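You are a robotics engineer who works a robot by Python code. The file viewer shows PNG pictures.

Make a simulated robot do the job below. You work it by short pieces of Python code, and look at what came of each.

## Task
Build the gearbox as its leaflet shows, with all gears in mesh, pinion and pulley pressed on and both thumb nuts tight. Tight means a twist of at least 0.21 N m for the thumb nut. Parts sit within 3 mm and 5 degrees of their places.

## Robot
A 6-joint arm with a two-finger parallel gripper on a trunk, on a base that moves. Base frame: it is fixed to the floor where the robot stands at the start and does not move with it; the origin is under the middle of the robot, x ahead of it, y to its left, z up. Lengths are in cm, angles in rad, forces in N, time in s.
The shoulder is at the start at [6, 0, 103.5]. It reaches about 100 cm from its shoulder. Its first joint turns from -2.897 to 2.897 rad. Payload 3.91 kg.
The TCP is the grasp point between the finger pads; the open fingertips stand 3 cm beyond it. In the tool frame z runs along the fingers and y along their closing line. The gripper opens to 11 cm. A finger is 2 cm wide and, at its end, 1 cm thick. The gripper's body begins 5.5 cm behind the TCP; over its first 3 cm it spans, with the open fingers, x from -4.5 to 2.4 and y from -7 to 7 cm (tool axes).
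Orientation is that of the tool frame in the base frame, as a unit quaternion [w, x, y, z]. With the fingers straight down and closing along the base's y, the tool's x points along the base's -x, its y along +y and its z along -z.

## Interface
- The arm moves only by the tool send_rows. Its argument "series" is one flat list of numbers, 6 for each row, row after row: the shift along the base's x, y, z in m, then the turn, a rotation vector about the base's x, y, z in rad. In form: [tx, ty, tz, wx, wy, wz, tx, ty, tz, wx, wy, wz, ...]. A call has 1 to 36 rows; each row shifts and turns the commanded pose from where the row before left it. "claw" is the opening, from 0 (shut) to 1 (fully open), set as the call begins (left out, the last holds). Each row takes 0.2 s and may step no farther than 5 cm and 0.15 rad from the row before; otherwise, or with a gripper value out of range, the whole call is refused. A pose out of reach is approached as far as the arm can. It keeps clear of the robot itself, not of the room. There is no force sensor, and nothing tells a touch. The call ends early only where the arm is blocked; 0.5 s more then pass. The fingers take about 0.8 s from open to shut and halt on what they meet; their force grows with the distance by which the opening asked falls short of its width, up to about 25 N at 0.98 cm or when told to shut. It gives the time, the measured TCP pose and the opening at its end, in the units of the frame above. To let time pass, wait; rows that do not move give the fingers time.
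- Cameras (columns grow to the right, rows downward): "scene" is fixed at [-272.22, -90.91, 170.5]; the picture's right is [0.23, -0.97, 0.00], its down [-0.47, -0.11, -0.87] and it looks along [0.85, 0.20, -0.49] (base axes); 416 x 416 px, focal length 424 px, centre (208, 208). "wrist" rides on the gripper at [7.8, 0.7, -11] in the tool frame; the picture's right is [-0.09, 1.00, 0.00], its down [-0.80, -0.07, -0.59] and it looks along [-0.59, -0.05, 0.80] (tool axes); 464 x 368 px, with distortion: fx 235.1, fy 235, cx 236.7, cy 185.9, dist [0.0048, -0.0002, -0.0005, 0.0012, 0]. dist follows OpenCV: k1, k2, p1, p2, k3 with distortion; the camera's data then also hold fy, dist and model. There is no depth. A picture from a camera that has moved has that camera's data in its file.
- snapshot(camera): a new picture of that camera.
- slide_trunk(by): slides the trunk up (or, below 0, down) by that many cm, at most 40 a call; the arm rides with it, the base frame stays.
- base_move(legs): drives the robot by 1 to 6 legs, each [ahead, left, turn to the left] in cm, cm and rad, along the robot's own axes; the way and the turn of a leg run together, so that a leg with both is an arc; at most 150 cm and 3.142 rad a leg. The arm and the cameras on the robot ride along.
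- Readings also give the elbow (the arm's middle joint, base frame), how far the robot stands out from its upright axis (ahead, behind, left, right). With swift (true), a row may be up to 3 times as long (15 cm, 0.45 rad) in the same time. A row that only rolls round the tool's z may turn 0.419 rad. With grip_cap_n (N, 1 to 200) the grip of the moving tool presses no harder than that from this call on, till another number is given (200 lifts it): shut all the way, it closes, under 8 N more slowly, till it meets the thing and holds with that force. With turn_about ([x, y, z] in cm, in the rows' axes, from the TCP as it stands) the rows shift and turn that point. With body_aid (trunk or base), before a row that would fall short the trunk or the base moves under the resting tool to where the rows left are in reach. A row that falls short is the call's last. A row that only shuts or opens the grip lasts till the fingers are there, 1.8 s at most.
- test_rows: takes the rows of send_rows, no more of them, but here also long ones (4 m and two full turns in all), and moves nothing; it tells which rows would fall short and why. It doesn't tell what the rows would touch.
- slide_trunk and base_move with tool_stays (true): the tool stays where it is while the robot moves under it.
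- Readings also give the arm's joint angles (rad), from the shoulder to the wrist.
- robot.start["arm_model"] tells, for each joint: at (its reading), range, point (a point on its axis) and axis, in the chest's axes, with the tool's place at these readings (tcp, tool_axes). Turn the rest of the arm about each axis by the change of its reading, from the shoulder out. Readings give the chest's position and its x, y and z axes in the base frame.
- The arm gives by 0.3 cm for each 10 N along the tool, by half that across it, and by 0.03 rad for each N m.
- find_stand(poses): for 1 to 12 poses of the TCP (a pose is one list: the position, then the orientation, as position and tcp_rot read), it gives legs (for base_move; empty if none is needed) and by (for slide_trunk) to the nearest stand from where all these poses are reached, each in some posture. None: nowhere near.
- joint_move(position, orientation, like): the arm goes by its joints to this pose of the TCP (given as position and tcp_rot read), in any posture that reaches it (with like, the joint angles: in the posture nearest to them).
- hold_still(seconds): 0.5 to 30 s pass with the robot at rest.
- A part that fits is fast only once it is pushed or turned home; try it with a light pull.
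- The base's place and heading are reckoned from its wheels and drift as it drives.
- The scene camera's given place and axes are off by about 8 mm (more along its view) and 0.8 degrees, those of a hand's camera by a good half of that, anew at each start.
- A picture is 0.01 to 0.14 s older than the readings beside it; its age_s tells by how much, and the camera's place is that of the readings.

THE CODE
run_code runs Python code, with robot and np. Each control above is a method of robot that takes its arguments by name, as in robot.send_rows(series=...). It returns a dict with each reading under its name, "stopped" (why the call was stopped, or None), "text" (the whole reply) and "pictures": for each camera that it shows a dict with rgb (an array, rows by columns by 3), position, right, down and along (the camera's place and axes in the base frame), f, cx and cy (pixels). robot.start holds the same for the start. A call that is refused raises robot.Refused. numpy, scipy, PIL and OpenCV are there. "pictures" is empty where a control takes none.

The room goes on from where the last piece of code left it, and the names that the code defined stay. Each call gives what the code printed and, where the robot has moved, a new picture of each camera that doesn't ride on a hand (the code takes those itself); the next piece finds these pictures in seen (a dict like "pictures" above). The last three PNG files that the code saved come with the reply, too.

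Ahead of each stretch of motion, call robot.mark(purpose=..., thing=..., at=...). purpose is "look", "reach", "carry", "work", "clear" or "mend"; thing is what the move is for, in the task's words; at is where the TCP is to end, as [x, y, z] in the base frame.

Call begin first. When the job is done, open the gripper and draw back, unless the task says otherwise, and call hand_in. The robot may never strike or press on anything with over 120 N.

Request:
begin()

```text
The code runs in /workdir/runs/start0.
time: 0.0
position: [43.51, -4.66, 123.33]
tcp_rot: [0.0, 0.0, 1.0, 0.0]
finger_gap: 11.01
joint angles: [-0.051, 0.14, 0.0, 1.37, 0.0, 1.632, 0.051]
elbow: [6.91, 0.28, 146.87]
trunk travel left (down, up): [-45.0, 9.0]
robot x, y, heading: [0.08, 0.17, -0.004]
stands out: [48.1, 28.0, 28.0, 28.0]
chest position: [0.07, -0.05, 103.48]
chest axes: [[1.0, 0.0, -0.0004], [0.0, 1.0, 0.0001], [0.0004, -0.0001, 1.0]]
at 0 s; pictures: scene
```

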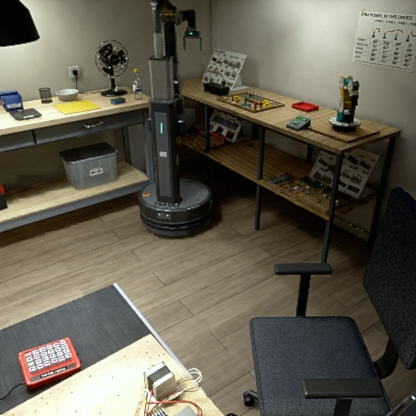

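```python
import numpy as np, json, cv2
from PIL import Image
s=robot.start
for k,v in s.items():
    if k!='pictures': print(k, v)
for k,v in s['pictures'].items():
    print(k,{a:(b if a!='rgb' else b.shape) for a,b in v.items()})
r=robot.snapshot(camera='wrist')
print(r['text'])
p=r['pictures']['wrist']
print({a:(b if a!='rgb' else b.shape) for a,b in p.items()})
Image.fromarray(p['rgb']).resize((928,736),Image.LANCZOS).save('w.png')
Image.fromarray(s['pictures']['scene']['rgb']).resize((1248,1248),Image.LANCZOS).save('s.png')
print([m for m in dir(robot) if not m.startswith('_')])
```

```text
stopped None
text time: 0.0
position: [43.51, -4.66, 123.33]
tcp_rot: [0.0, 0.0, 1.0, 0.0]
finger_gap: 11.01
joint angles: [-0.051, 0.14, 0.0, 1.37, 0.0, 1.632, 0.051]
elbow: [6.91, 0.28, 146.87]
trunk travel left (down, up): [-45.0, 9.0]
robot x, y, heading: [0.08, 0.17, -0.004]
stands out: [48.1, 28.0, 28.0, 28.0]
chest position: [0.07, -0.05, 103.48]
chest axes: [[1.0, 0.0, -0.0004], [0.0, 1.0, 0.0001], [0.0004, -0.0001, 1.0]]
time 0.0
position [43.51, -4.66, 123.33]
tcp_rot [0.0, 0.0, 1.0, 0.0]
finger_gap 11.01
joint angles [-0.051, 0.14, 0.0, 1.37, 0.0, 1.632, 0.051]
elbow [6.91, 0.28, 146.87]
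trunk travel left (down, up) [-45.0, 9.0]
robot x, y, heading [0.08, 0.17, -0.004]
stands out [48.1, 28.0, 28.0, 28.0]
chest position [0.07, -0.05, 103.48]
chest axes [[1.0, 0.0, -0.0004], [0.0, 1.0, 0.0001], [0.0004, -0.0001, 1.0]]
arm_model {'at': [-0.05027, 0.13945, 0.0, 1.37008, 0.0, 1.63206, 0.05009], 'range': [[-2.86234, 2.86234], [-1.46608, 2.05949], [0.0, 0.0], [0.03491, 2.6529], [-2.86234, 2.86234], [-2.00713, 2.00713], [-3.00197, 3.00197]], 'point': [[5.97, 0.0, -17.99], [5.96, 0.01, 0.01], [7.75, 0.1, 12.79], [6.97, 0.06, 43.29], [18.76, 0.65, 39.01], [43.49, -4.62, 40.52], [43.5, -4.62, 33.52]], 'axis': [[0.0004, -0.0001, -1.0], [-0.0502, 0.9987, -0.0001], [0.0, 0.0, 0.0], [-0.0502, 0.9987, -0.0001], [0.9968, 0.0501, 0.0616], [-0.0502, 0.9987, -0.0001], [0.0004, -0.0001, -1.0]], 'slides': [False, False, False, False, False, False, False], 'tcp': [43.5, -4.63, 20.02], 'tool_axes': [[-1.0, -0.0001, -0.0004], [-0.0001, 1.0, -0.0001], [0.0004, -0.0001, -1.0]]}
scene {'position': array([-272.22,  -90.91,  170.5 ]), 'right': array([ 0.2289, -0.9735,  0.    ]), 'down': array([-0.4747, -0.1116, -0.8731]), 'along': array([ 0.8499,  0.1998, -0.4876]), 'f': 424.3, 'cx': 208.0, 'cy': 208.0, 'age_s': 0.035, 'rgb': (416, 416, 3)}
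wrist {'position': array([ 35.86,  -3.84, 134.52]), 'right': array([ 0.0886,  0.996 , -0.0016]), 'down': array([ 0.8012, -0.0703,  0.5943]), 'along': array([ 0.5918, -0.0539, -0.8043]), 'f': 235.1, 'cx': 236.7, 'cy': 185.9, 'fy': 235.0, 'dist': array([ 0.0048, -0.0002, -0.0005,  0.0012,  0.    ]), 'model': 'radial', 'age_s': 0.036, 'rgb': (368, 464, 3)}
taken
{'position': array([ 35.86,  -3.84, 134.52]), 'right': array([ 0.0886,  0.996 , -0.0016]), 'down': array([ 0.8012, -0.0703,  0.5943]), 'along': array([ 0.5918, -0.0539, -0.8043]), 'f': 235.1, 'cx': 236.7, 'cy': 185.9, 'fy': 235.0, 'dist': array([ 0.0048, -0.0002, -0.0005,  0.0012,  0.    ]), 'model': 'radial', 'age_s': 0.036, 'rgb': (368, 464, 3)}
['Refused', 'start']
at 0 s; pictures: w.png, s.png
```

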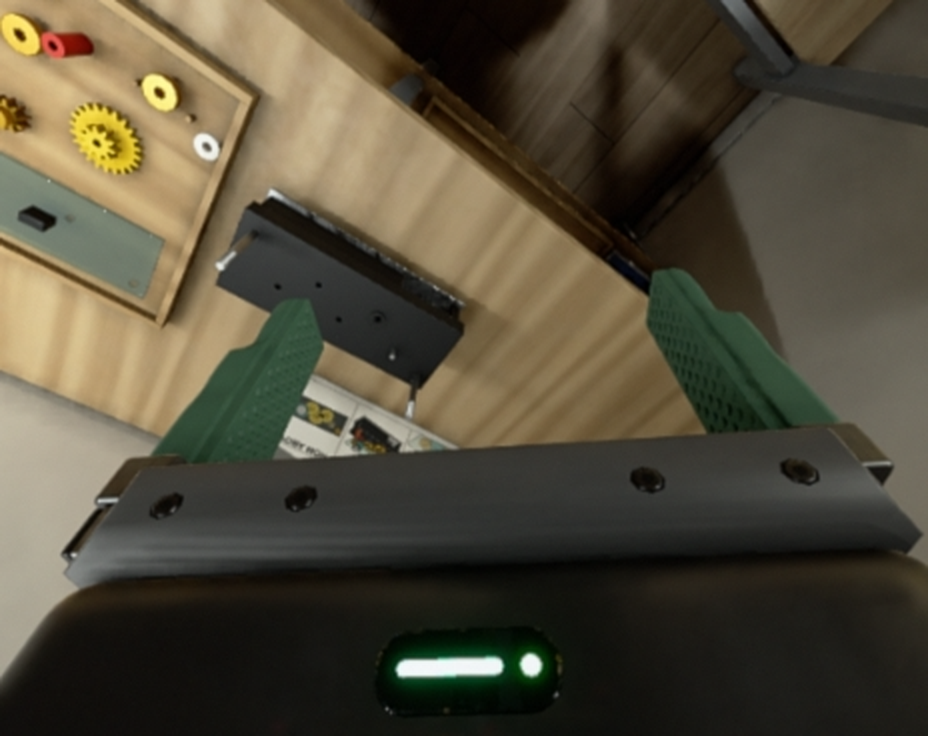

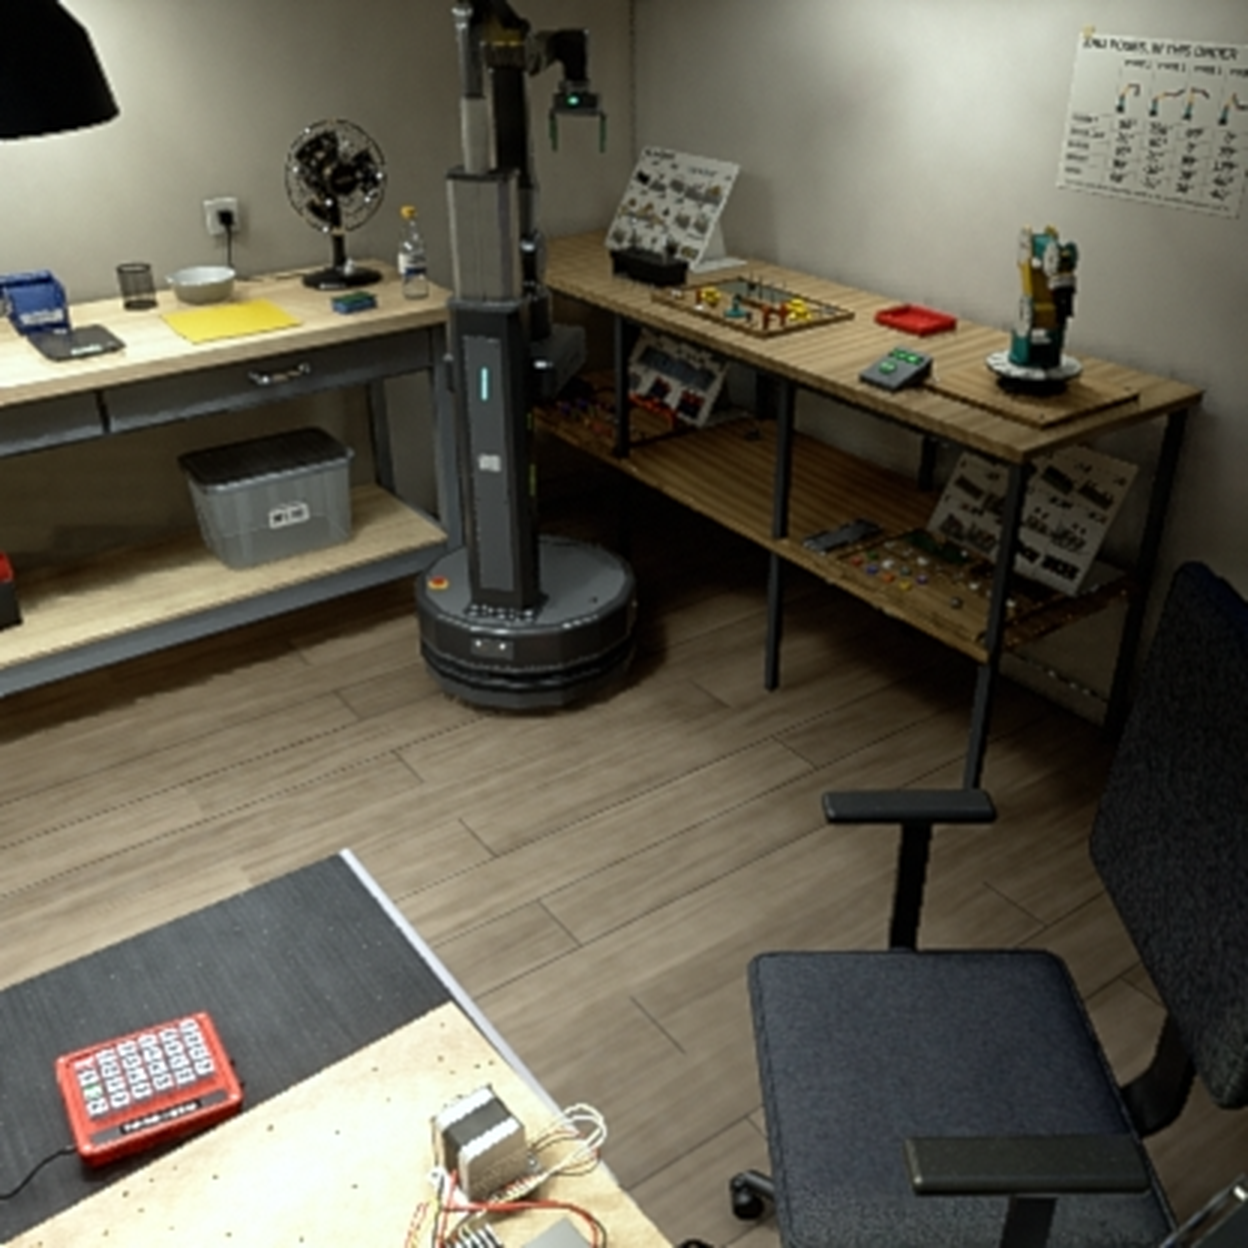

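```python
lib = r'''
import numpy as np, cv2, json, pickle
from PIL import Image, ImageDraw
from scipy.spatial.transform import Rotation as Rot
def ray(p,u,v):
    K=np.array([[p['f'],0,p['cx']],[0,p.get('fy',p['f']),p['cy']],[0,0,1.]])
    if 'dist' in p:
        x,y=cv2.undistortPoints(np.array([[[u,v]]],float),K,np.array(p['dist'],float))[0,0]
    else:
        x,y=(u-p['cx'])/p['f'],(v-p['cy'])/p['f']
    d=np.array(p['along'])+x*np.array(p['right'])+y*np.array(p['down'])
    return np.array(p['position'],float),d/np.linalg.norm(d)
def proj(p,X):
    X=np.atleast_2d(np.array(X,float))-np.array(p['position'])
    c=np.stack([X@p['right'],X@p['down'],X@p['along']],1)
    K=np.array([[p['f'],0,p['cx']],[0,p.get('fy',p['f']),p['cy']],[0,0,1.]])
    return cv2.projectPoints(c,np.zeros(3),np.zeros(3),K,np.array(p.get('dist',np.zeros(5)),float))[0][:,0]
def onz(p,u,v,z):
    o,d=ray(p,u,v); return o+d*(z-o[2])/d[2]
def tri(obs):
    A=np.zeros((3,3));b=np.zeros(3);R=[]
    for p,u,v in obs:
        o,d=ray(p,u,v);M=np.eye(3)-np.outer(d,d);A+=M;b+=M@o;R.append((o,M))
    X=np.linalg.solve(A,b)
    return X,[float(np.linalg.norm(M@(X-o))) for o,M in R]
def q2R(q): return Rot.from_quat([q[1],q[2],q[3],q[0]])
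def R2q(R):
    q=R.as_quat(); return [float(q[3]),float(q[0]),float(q[1]),float(q[2])]
'''
open('lib.py','w').write(lib); exec(lib)
np.set_printoptions(precision=2,suppress=True,linewidth=150)
W0=p; S0=s['pictures']['scene']
# tray near-left corner, base block
for a,b in [((257/2,95/2),(652/3,294/3)),((162/2,325/2),(742/3,279/3)),((250/2,205/2),(683/3,263/3)),((463/2,325/2),(611/3,250/3))]:
    print(tri([(W0,*a),(S0,*b)]))
im=Image.fromarray(S0['rgb']).crop((180,30,340,150)).resize((1280,960),Image.BICUBIC); im.save('s.png')
```

```text
(array([ 39.43, -24.1 ,  86.89]), [0.7882143978836884, 0.7882143978836879])
(array([ 61.49, -43.9 ,  86.37]), [0.48311444078743443, 0.4831144407874401])
(array([ 48.3 , -28.28,  91.58]), [2.9640227970249176, 2.9640227970249224])
(array([61.27, -8.07, 92.15]), [0.8960600014465924, 0.8960600014465885])
at 0 s; pictures: s.png
```

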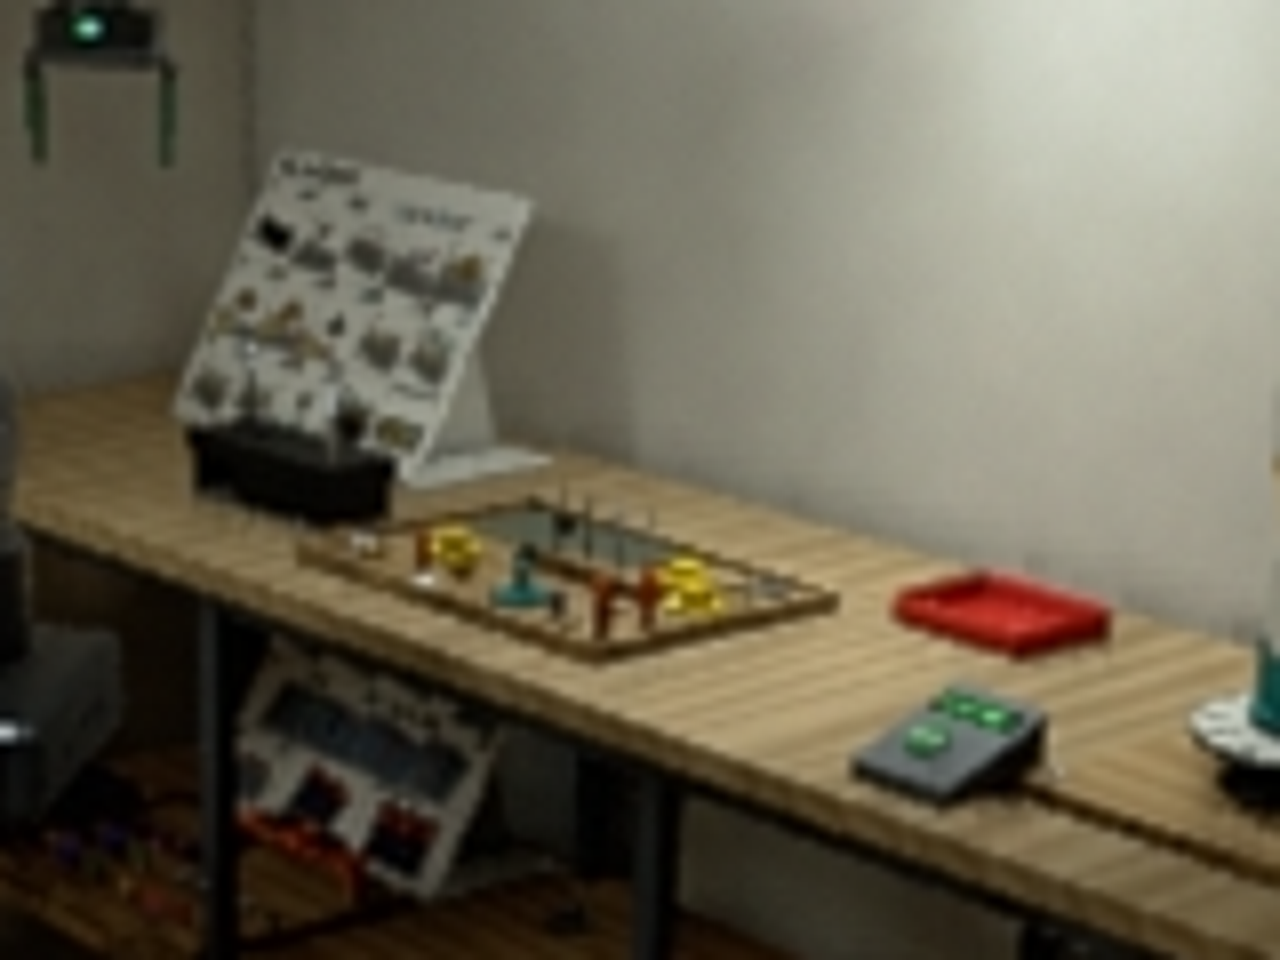

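```python
def sc(u,v): return (180+u/8-0.5,30+v/8-0.5)
for n,(u,v),z in [('tray NL',(300,545),87),('tray NR',(598,650),87),('tray FR',(838,597),87),('tray FL',(535,497),87),('leaf BL',(175,410),86),('leaf BR',(410,482),86),('table front1',(20,495),85.5),('table front2',(1000,910),85.5),('stand back',(550,460),85.5),('wall',(600,455),85.5),('wall2',(1240,640),85.5)]:
    print(n,onz(S0,*sc(u,v),z))
for n,(u,v),z in [('trayNL',(257,95),87),('trayFL',(162,325),87),('edge',(265,0),85.5),('edge',(650,295),85.5),('wall',(0,372),85.5),('wall',(160,437),85.5),('leaf',(315,375),86),('leaf',(460,447),86),('blk',(250,205),92),('blk',(463,325),92),('blk',(420,385),92),('blk',(218,283),92)]:
    print(n,onz(W0,u/2,v/2,z))
BL=onz(S0,*sc(175,410),86);BR=onz(S0,*sc(410,482),86)
for z in [105,110,115]:
    print(z,onz(S0,*sc(280,152),z),onz(S0,*sc(535,197),z))
for n,(u,v) in [('left bench corner',(520,290)),('left bench',(0,415))]:
    print(n,onz(S0,u/3,v/3,85))
for n,(u,v) in [('leg',(772,688)),('leg',(970,800)),('leftleg',(450,570))]:
    print(n,onz(S0,u/3,v/3,0))
```

```text
tray NL [ 41.37 -24.17  87.  ]
tray NR [ 13.48 -56.27  87.  ]
tray FR [ 34.9 -75.   87. ]
tray FL [ 64.57 -43.    87.  ]
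leaf BL [97.85  2.09 86.  ]
leaf BR [ 71.79 -29.09  86.  ]
table front1 [59.5   8.68 85.5 ]
table front2 [-38.49 -92.01  85.5 ]
stand back [ 86.49 -41.3   85.5 ]
wall [ 89.9 -46.1  85.5]
wall2 [  34.57 -110.16   85.5 ]
trayNL [ 39.17 -23.24  87.  ]
trayFL [ 60.86 -42.79  87.  ]
edge [ 32.83 -20.77  85.5 ]
edge [62.73 14.14 85.5 ]
wall [ 66.63 -68.36  85.5 ]
wall [ 79.66 -53.34  85.5 ]
leaf [ 70.29 -27.51  86.  ]
leaf [ 84.95 -10.24  86.  ]
blk [ 47.  -24.9  92. ]
blk [60.98 -7.24 92.  ]
blk [ 68.49 -12.97  92.  ]
blk [ 54.09 -30.86  92.  ]
105 [151.81   2.31 105.  ] [127.28 -32.59 105.  ]
110 [119.44  -4.81 110.  ] [ 96.78 -37.04 110.  ]
115 [ 87.07 -11.92 115.  ] [ 66.29 -41.49 115.  ]
left bench corner [43.89 11.17 85.  ]
left bench [-69.64  81.79  85.  ]
leg [  1.3  -64.93   0.  ]
leg [ -34.97 -113.4     0.  ]
leftleg [45.18 36.85  0.  ]
at 0 s; pictures: none, as the robot has not moved
```

```python
lib2 = r'''
R0=q2R([0,0,1,0])
def Rdown(yaw_deg,pitch_deg=0):
    # pitch>0: fingers tilt toward the heading
    return Rot.from_euler('z',yaw_deg,degrees=True)*Rot.from_euler('y',-pitch_deg,degrees=True)*R0
class St: pass
def upd(r):
    st.last=r
    if 'position' in r:
        st.mp=np.array(r['position'],float); st.mR=q2R(r['tcp_rot']); st.gap=r['finger_gap']; st.q=r.get('joint angles')
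    return r
def show(r=None):
    r=r or st.last
    print('t',r.get('time'),'pos',r.get('position'),'cmd',st.p,'rot err',np.round((st.mR*st.R.inv()).as_rotvec(degrees=True),2),'gap',r.get('finger_gap'),'q',r.get('joint angles'),'stopped',r.get('stopped'))
def plan(wps,v=4.0,w=0.13,p0=None,Rs=None,ease=True):
    """wps: list of (pos,R). Rows along the polyline."""
    p=np.array(st.p if p0 is None else p0,float);R=st.R if Rs is None else Rs;rows=[]
    for wp in wps:
        P=np.array(wp[0],float);Q=wp[1] if wp[1] is not None else R
        vv=wp[2] if len(wp)>2 else v
        rv=(Q*R.inv()).as_rotvec();d=P-p
        n=max(1,int(np.ceil(max(np.linalg.norm(d)/vv,np.linalg.norm(rv)/w)-1e-9)))
        for i in range(n): rows.append(list(d/n/100)+list(rv/n))
        p,R=P,Q
    return rows,p,R
def send(rows,**kw):
    r=None
    for i in range(0,len(rows),36):
        ch=rows[i:i+36]
        r=robot.send_rows(series=[float(x) for row in ch for x in row],**kw)
        for row in ch:
            st.p=st.p+np.array(row[:3])*100; st.R=Rot.from_rotvec(row[3:])*st.R
        upd(r)
        if r['stopped']: print('STOPPED',r['text']); break
    return r
def go(wps,v=4.0,w=0.13,**kw):
    rows,p,R=plan(wps,v,w); return send(rows,**kw)
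def test(wps,v=4.0,w=0.13):
    rows,p,R=plan(wps,v,w)
    return robot.test_rows(series=[float(x) for row in rows[:36] for x in row])['text']
def snap(name=None,scale=2,flip=False):
    p=robot.snapshot(camera='wrist')['pictures']['wrist']
    p=dict(p); p['tcp']=st.mp.copy(); p['tR']=st.mR; p['cp']=st.p.copy(); p['cR']=st.R; p['gap']=st.gap
    if name:
        PICS[name]=p
    return p
def save(p,fn,scale=2,box=None,flip=False):
    im=Image.fromarray(p['rgb'] if isinstance(p,dict) else p)
    if box: im=im.crop(box)
    im=im.resize((int(im.width*scale),int(im.height*scale)),Image.BICUBIC)
    if flip: im=im.rotate(180)
    im.save(fn)
def mark(purpose,thing,at): robot.mark(purpose=purpose,thing=thing,at=[float(x) for x in at])
'''
open('lib2.py','w').write(lib2); exec(lib2)
st=St(); PICS={'W0':W0}
upd(robot.start); st.p=st.mp.copy(); st.R=st.mR
YAW=-40.6
ea=np.array([np.cos(np.radians(YAW)),np.sin(np.radians(YAW)),0]); eb=np.array([-ea[1],ea[0],0]); ez=np.array([0,0,1.])
def T(a,b,z): return a*ea+b*eb+z*ez
def Ti(X): X=np.array(X); return np.array([X@ea,X@eb,X[2]])
Lc=T(80.5,45,99); Ln=-0.84*ea+0.545*ez
camoff=np.array([7.8,0.7,-11])
Rl=Rdown(YAW,57-17)
cam=Lc+Ln*34
P=cam-Rl.apply(camoff); print(P,Ti(P),Rl.apply([0,0,1]))
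print(test([(P,Rl)]))
```

```text
[ 78.17  -8.66 114.12] [ 64.99  44.3  114.12] [ 0.49 -0.42 -0.77]
every row is in reach
at 0 s; pictures: scene
```

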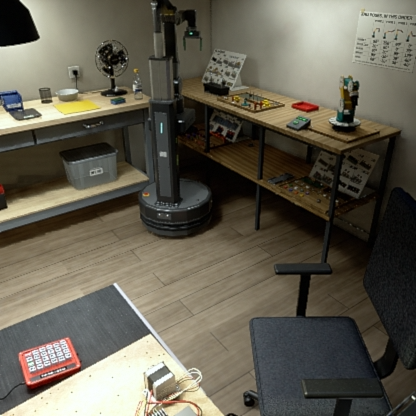

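```python
mark('look','leaflet',P)
go([(P,Rl)]); show()
p=snap('L1'); save(p,'w.png',3,flip=True)
```

```text
t 3.0 pos [78.5, -8.4, 114.16] cmd [ 78.17  -8.66 114.12] rot err [-0.1   0.27  0.05] gap 11.01 q [-0.087, 0.782, 0.0, 0.963, -0.595, 0.958, 1.035] stopped None
at 3 s; pictures: scene, w.png
```

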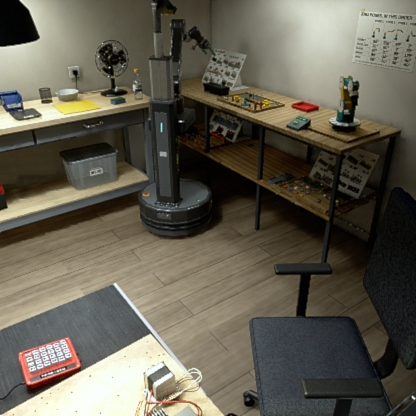

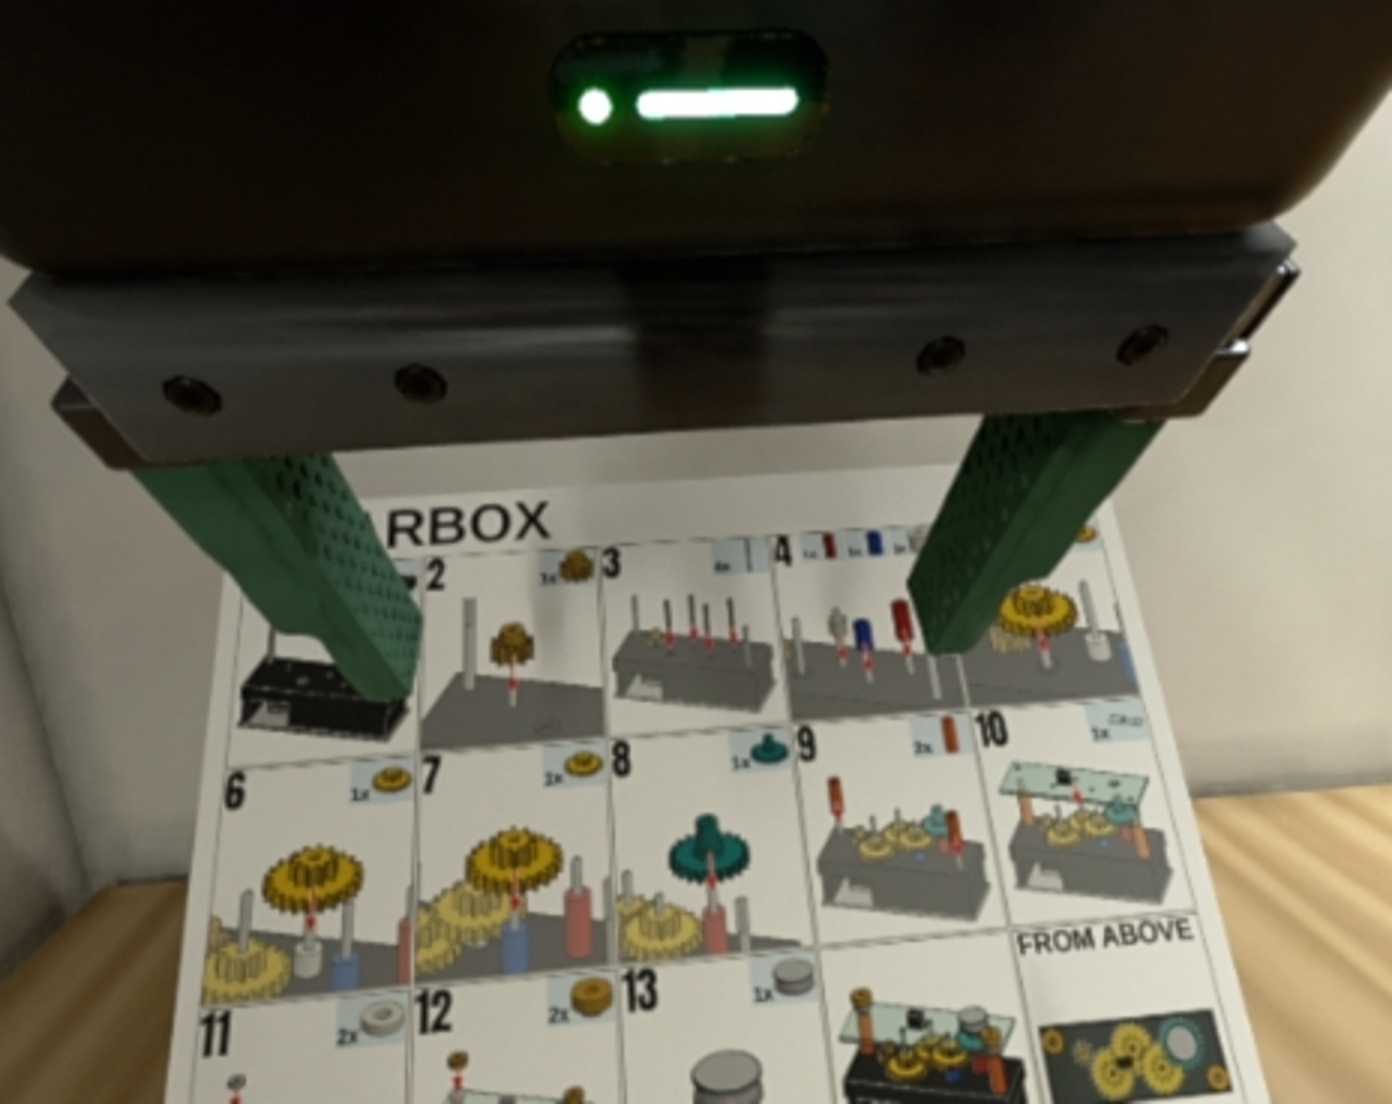

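```python
L1=PICS['L1']
def fl(u,v,s=3): return (464-u/s-0.5,368-v/s-0.5)
# grid points (col,row) -> pixel
G={(1,0):(424,561),(2,0):(599,546),(3,0):(772,534),(0,1):(222,769),(1,1):(419,752),(2,1):(609,738),(3,1):(792,722),(4,1):(971,707),(5,1):(1146,696),(0,2):(199,1008),(1,2):(411,988),(2,2):(617,968),(3,2):(816,948),(4,2):(1010,929),(5,2):(1197,912)}
from scipy.optimize import least_squares
def model(x,c,r):
    a0,b0,z0,tilt,yaw,w,h=x
    Rz=Rot.from_euler('z',yaw)
    return T(a0,b0,z0)+Rz.apply(-eb*w*c-(ea*np.sin(tilt)+ez*np.cos(tilt))*h*r)
def res(x):
    e=[proj(L1,model(x,*k))[0]-np.array(fl(*v)) for k,v in G.items()]
    bot=model(x,5.25,3.1)
    return np.r_[np.ravel(e),(bot[2]-85.8)*2]
sol=least_squares(res,[88,64,108,0.6,0,8,9]);print(sol.x,np.degrees(sol.x[3:5]),np.abs(sol.fun).max())
LX=sol.x
for k in [(0,0),(5,0),(0,3),(5,3),(2.5,1.5)]: print(k,Ti(model(LX,*k)))
print(Ti(L1['position']))
save(L1,'w.png',6,box=(80,20,250,200),flip=True)
```

```text
[ 84.94  63.88 109.84   0.52  -0.     8.22   8.94] [29.84 -0.28] 1.2733596827102076
(0, 0) [ 84.94  63.88 109.84]
(5, 0) [ 84.74  22.78 109.84]
(0, 3) [71.59 63.95 86.58]
(5, 3) [71.39 22.85 86.58]
(2.5, 1.5) [78.17 43.36 98.21]
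[ 51.92  45.27 117.68]
at 3 s; pictures: w.png
```

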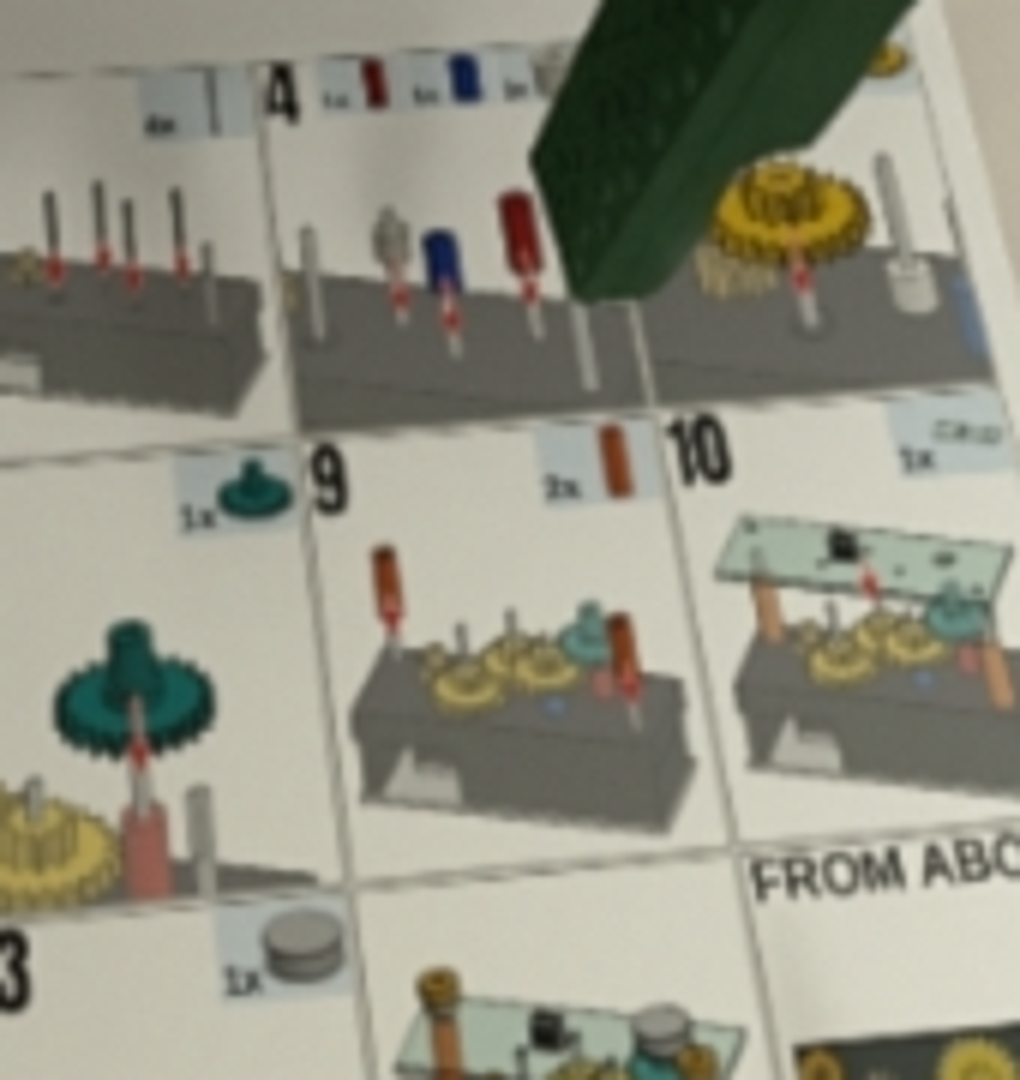

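```python
Rl2=Rdown(YAW,24)
cam=T(57,42,110); P=cam-Rl2.apply(camoff); print(Ti(P))
mark('look','leaflet',P)
go([(P,Rl2)],v=3,w=0.08); show()
p=snap('L2'); save(p,'w.png',3,flip=True)
```

```text
[ 68.6   41.3  103.12]
t 4.2 pos [79.12, -13.09, 103.22] cmd [ 78.96 -13.29 103.12] rot err [-0.16 -0.07  0.12] gap 11.01 q [0.023, 0.951, 0.0, 0.829, -0.305, 1.047, 0.796] stopped None
at 4 s; pictures: scene, w.png
```

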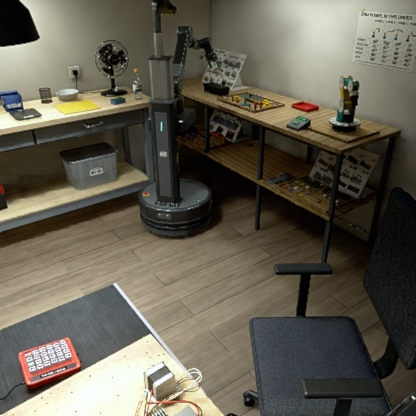

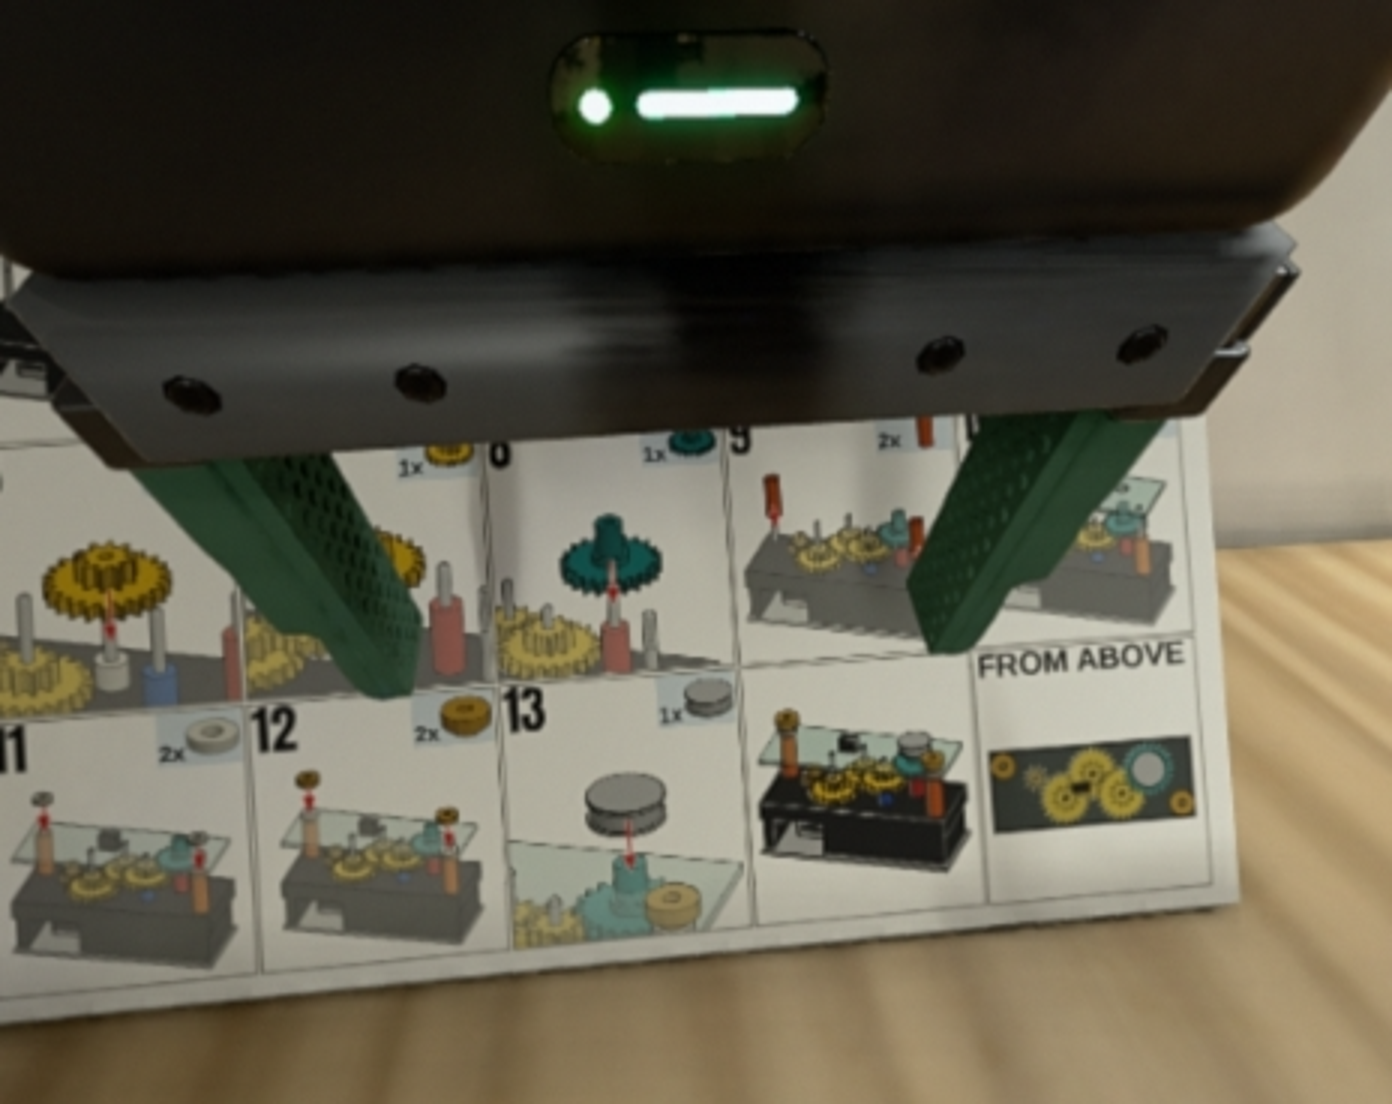

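```python
def rect(p,c0,c1,r0,r1,ppc=400):
    cs=np.linspace(c0,c1,int((c1-c0)*ppc)); rs=np.linspace(r0,r1,int((r1-r0)*ppc*LX[6]/LX[5]))
    O=model(LX,0,0);U=model(LX,1,0)-O;V=model(LX,0,1)-O
    X=O+cs[None,:,None]*U+rs[:,None,None]*V
    uv=proj(p,X.reshape(-1,3)).reshape(len(rs),len(cs),2).astype(np.float32)
    return cv2.remap(p['rgb'],uv[...,0],uv[...,1],cv2.INTER_LANCZOS4)
Image.fromarray(rect(PICS['L2'],2,5.1,1.95,3.05,480)).save('a.png')
Image.fromarray(rect(PICS['L1'],0.9,4.1,-0.05,1.05,480)).save('b.png')
Image.fromarray(rect(PICS['L1'],0,5,0.95,2.05,330)).save('c.png')
```

```text
at 4 s; pictures: a.png, b.png, c.png
```

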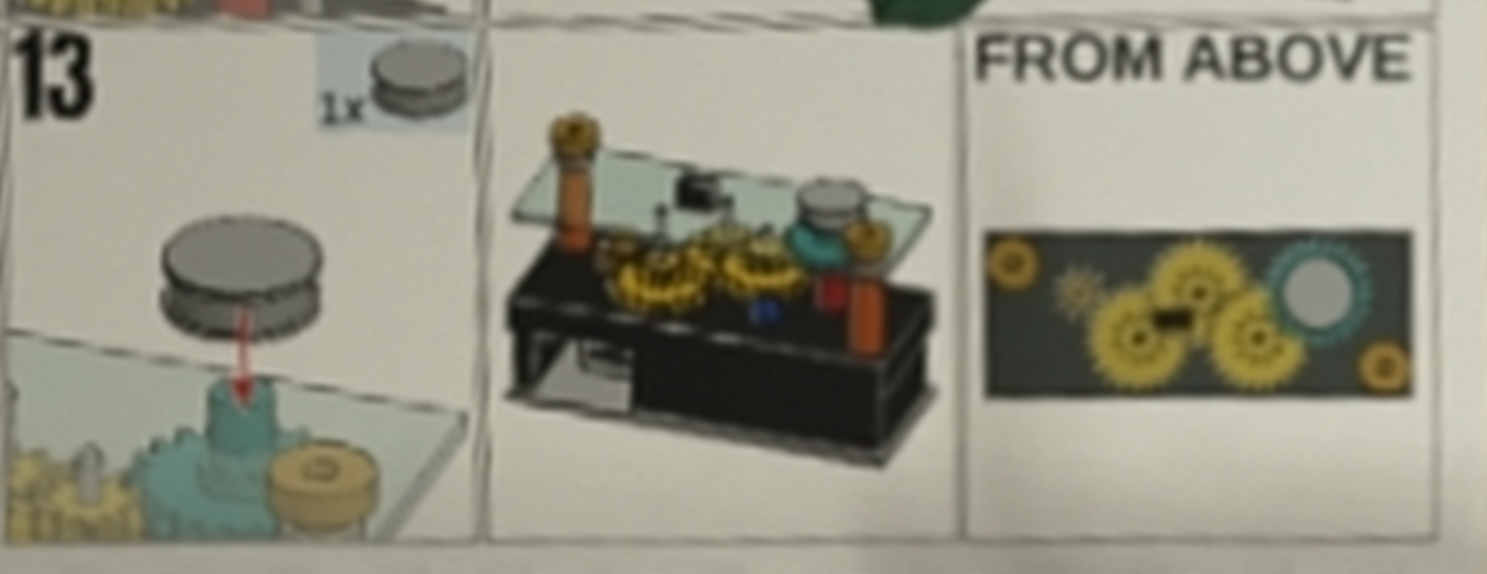

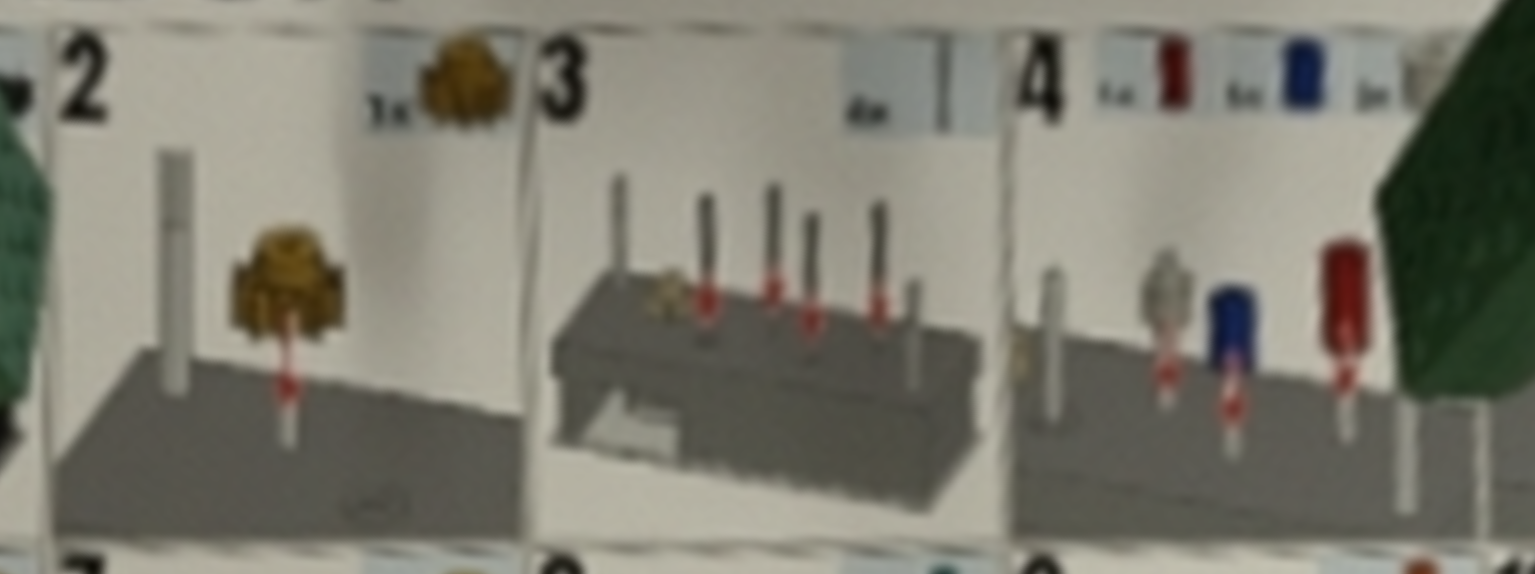

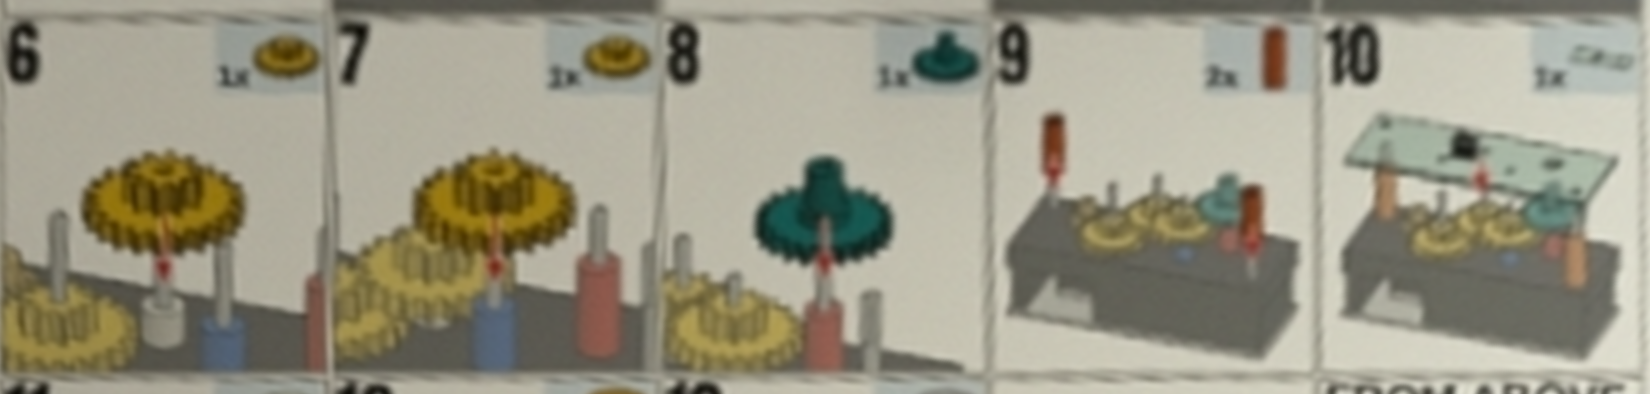

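```python
np.set_printoptions(precision=3)
W0['tcp']=np.array(robot.start['position']);W0['tR']=q2R(robot.start['tcp_rot']);W0['cp']=W0['tcp'];W0['cR']=W0['tR'];W0['gap']=11.01
for n,p in PICS.items():
    Rc=np.stack([p['right'],p['down'],p['along']],1)
    print(n,p['position'],p['tR'].inv().apply(p['position']-p['tcp']),p['cR'].inv().apply(p['position']-p['cp']))
    print((p['tR'].inv()*Rot.from_matrix(Rc)).as_rotvec(degrees=True),(p['cR'].inv()*Rot.from_matrix(Rc)).as_rotvec(degrees=True))
print(st.last['text'])
for i in range(3):
    r=robot.snapshot(camera='wrist'); p=r['pictures']['wrist']; print(p['position'],p['along'],[k for k in r], np.abs(p['rgb'].astype(float)-PICS['L2']['rgb']).mean())
```

```text
W0 [ 35.86  -3.84 134.52] [  7.65   0.82 -11.19] [  7.65   0.82 -11.19]
[-27.511 -30.212  91.505] [-27.511 -30.212  91.505]
L1 [ 68.88   0.58 117.68] [  7.835   0.555 -11.13 ] [  7.718   0.966 -11.127]
[-27.64  -30.065  91.624] [-27.447 -30.017  91.404]
L2 [ 70.78  -5.1  110.09] [  7.709   0.653 -10.988] [  7.708   0.89  -11.058]
[-27.43  -30.149  91.404] [-27.569 -30.246  91.237]
time: 4.2
position: [79.12, -13.09, 103.22]
tcp_rot: [0.196, 0.338, 0.917, -0.073]
finger_gap: 11.01
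joint angles: [0.023, 0.951, 0.0, 0.829, -0.305, 1.047, 0.796]
elbow: [38.05, -0.78, 132.16]
joints allow a turn about the tool's z of: [2.094, -3.665]
trunk travel left (down, up): [-45.0, 9.0]
robot x, y, heading: [0.08, 0.17, -0.004]
stands out: [84.9, 28.0, 28.0, 28.0]
chest position: [0.19, 0.05, 103.45]
chest axes: [[1.0, 0.0001, -0.0019], [-0.0001, 1.0, 0.0002], [0.0019, -0.0002, 1.0]]
[ 70.78  -5.1  110.09] [ 0.625 -0.605 -0.493] ['stopped', 'text', 'taken', 'pictures'] 9.191870861444277
[ 70.78  -5.1  110.09] [ 0.625 -0.605 -0.493] ['stopped', 'text', 'taken', 'pictures'] 4.802795867691154
[ 70.78  -5.1  110.09] [ 0.625 -0.605 -0.493] ['stopped', 'text', 'taken', 'pictures'] 1.964396707896052
at 4 s; pictures: none, as the robot has not moved
```

```python
def snapn(name,n=4):
    ps=[snap() for i in range(n)]
    p=ps[-1]; ref=p['rgb'].astype(float)
    acc=[q['rgb'].astype(float)*(ref.mean()/q['rgb'].mean()) for q in ps]
    p['img']=np.mean(acc,0); p['rgb']=np.clip(p['img']+0.5,0,255).astype(np.uint8); p['q']=st.q; p['rd']={k:v for k,v in st.last.items() if k not in('pictures',)}
    PICS[name]=p; return p
for n in ['L2']: PICS[n]['rd']={k:v for k,v in st.last.items() if k!='pictures'}
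print(Ti(tri([(W0,205,207),(S0,*sc(251,378))])[0]),Ti(tri([(W0,110,133),(S0,*sc(336,388))])[0]))
Rd=Rdown(YAW)
P=T(57,24,106)
mark('look','gearbox base',P)
go([(T(64,34,107),Rdown(YAW,12)),(P,Rd)]); show()
p=snapn('B1'); save(p,'w.png',3,flip=True)
```

```text
[60.935 34.554 96.376] [54.22 12.85 99.69]
t 6.6 pos [58.78, -18.93, 105.94] cmd [ 58.897 -18.872 106.   ] rot err [-0.15 -0.07  0.1 ] gap 11.01 q [0.225, 0.649, 0.0, 1.183, -0.002, 1.307, 0.483] stopped None
at 7 s; pictures: scene, w.png
```

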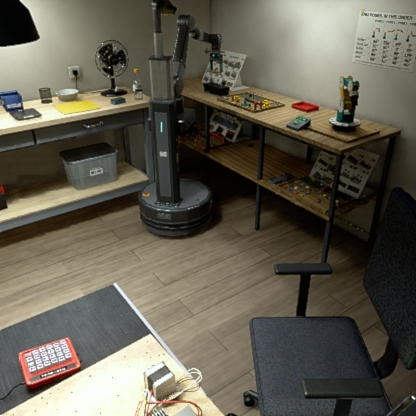

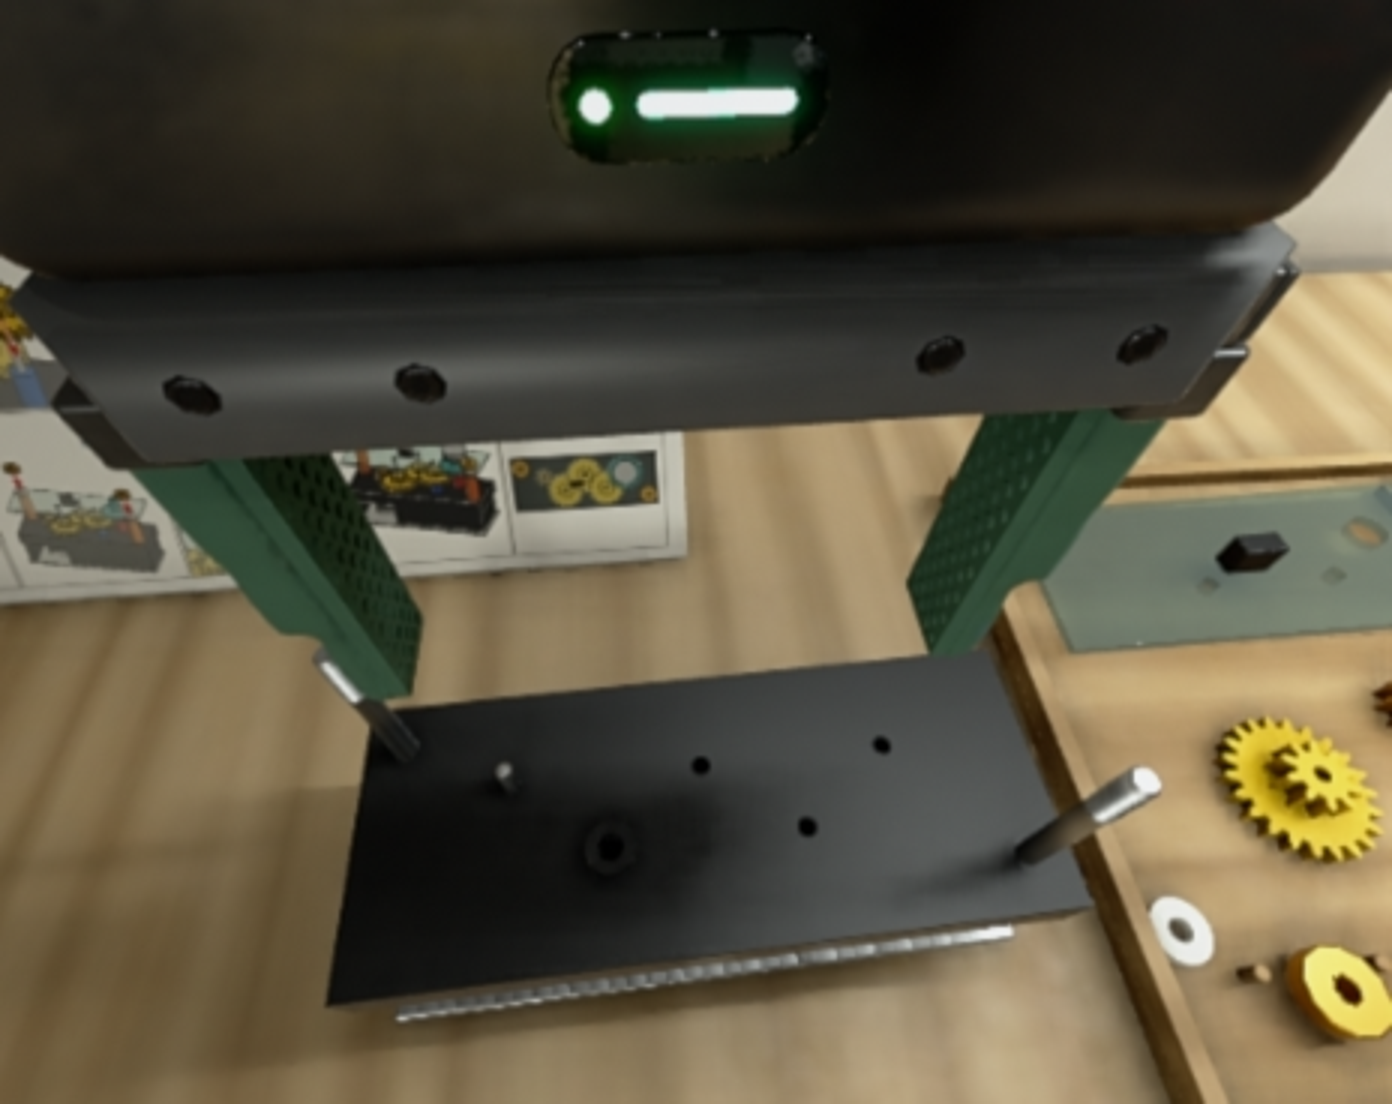

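```python
print(Ti(onz(W0,5,57,87)))
P=T(53,-11,106)
mark('reach','pinion',P)
go([(P,Rd)]); show()
p=snapn('T1'); save(p,'w.png',3,flip=True)
```

```text
[59.181 -9.574 87.   ]
t 9.5 pos [33.16, -42.65, 106.35] cmd [ 33.083 -42.843 106.   ] rot err [-0.04 -0.11  0.1 ] gap 11.01 q [0.874, 0.531, 0.0, 1.363, -0.002, 1.246, -0.164] stopped None
at 10 s; pictures: scene, w.png
```

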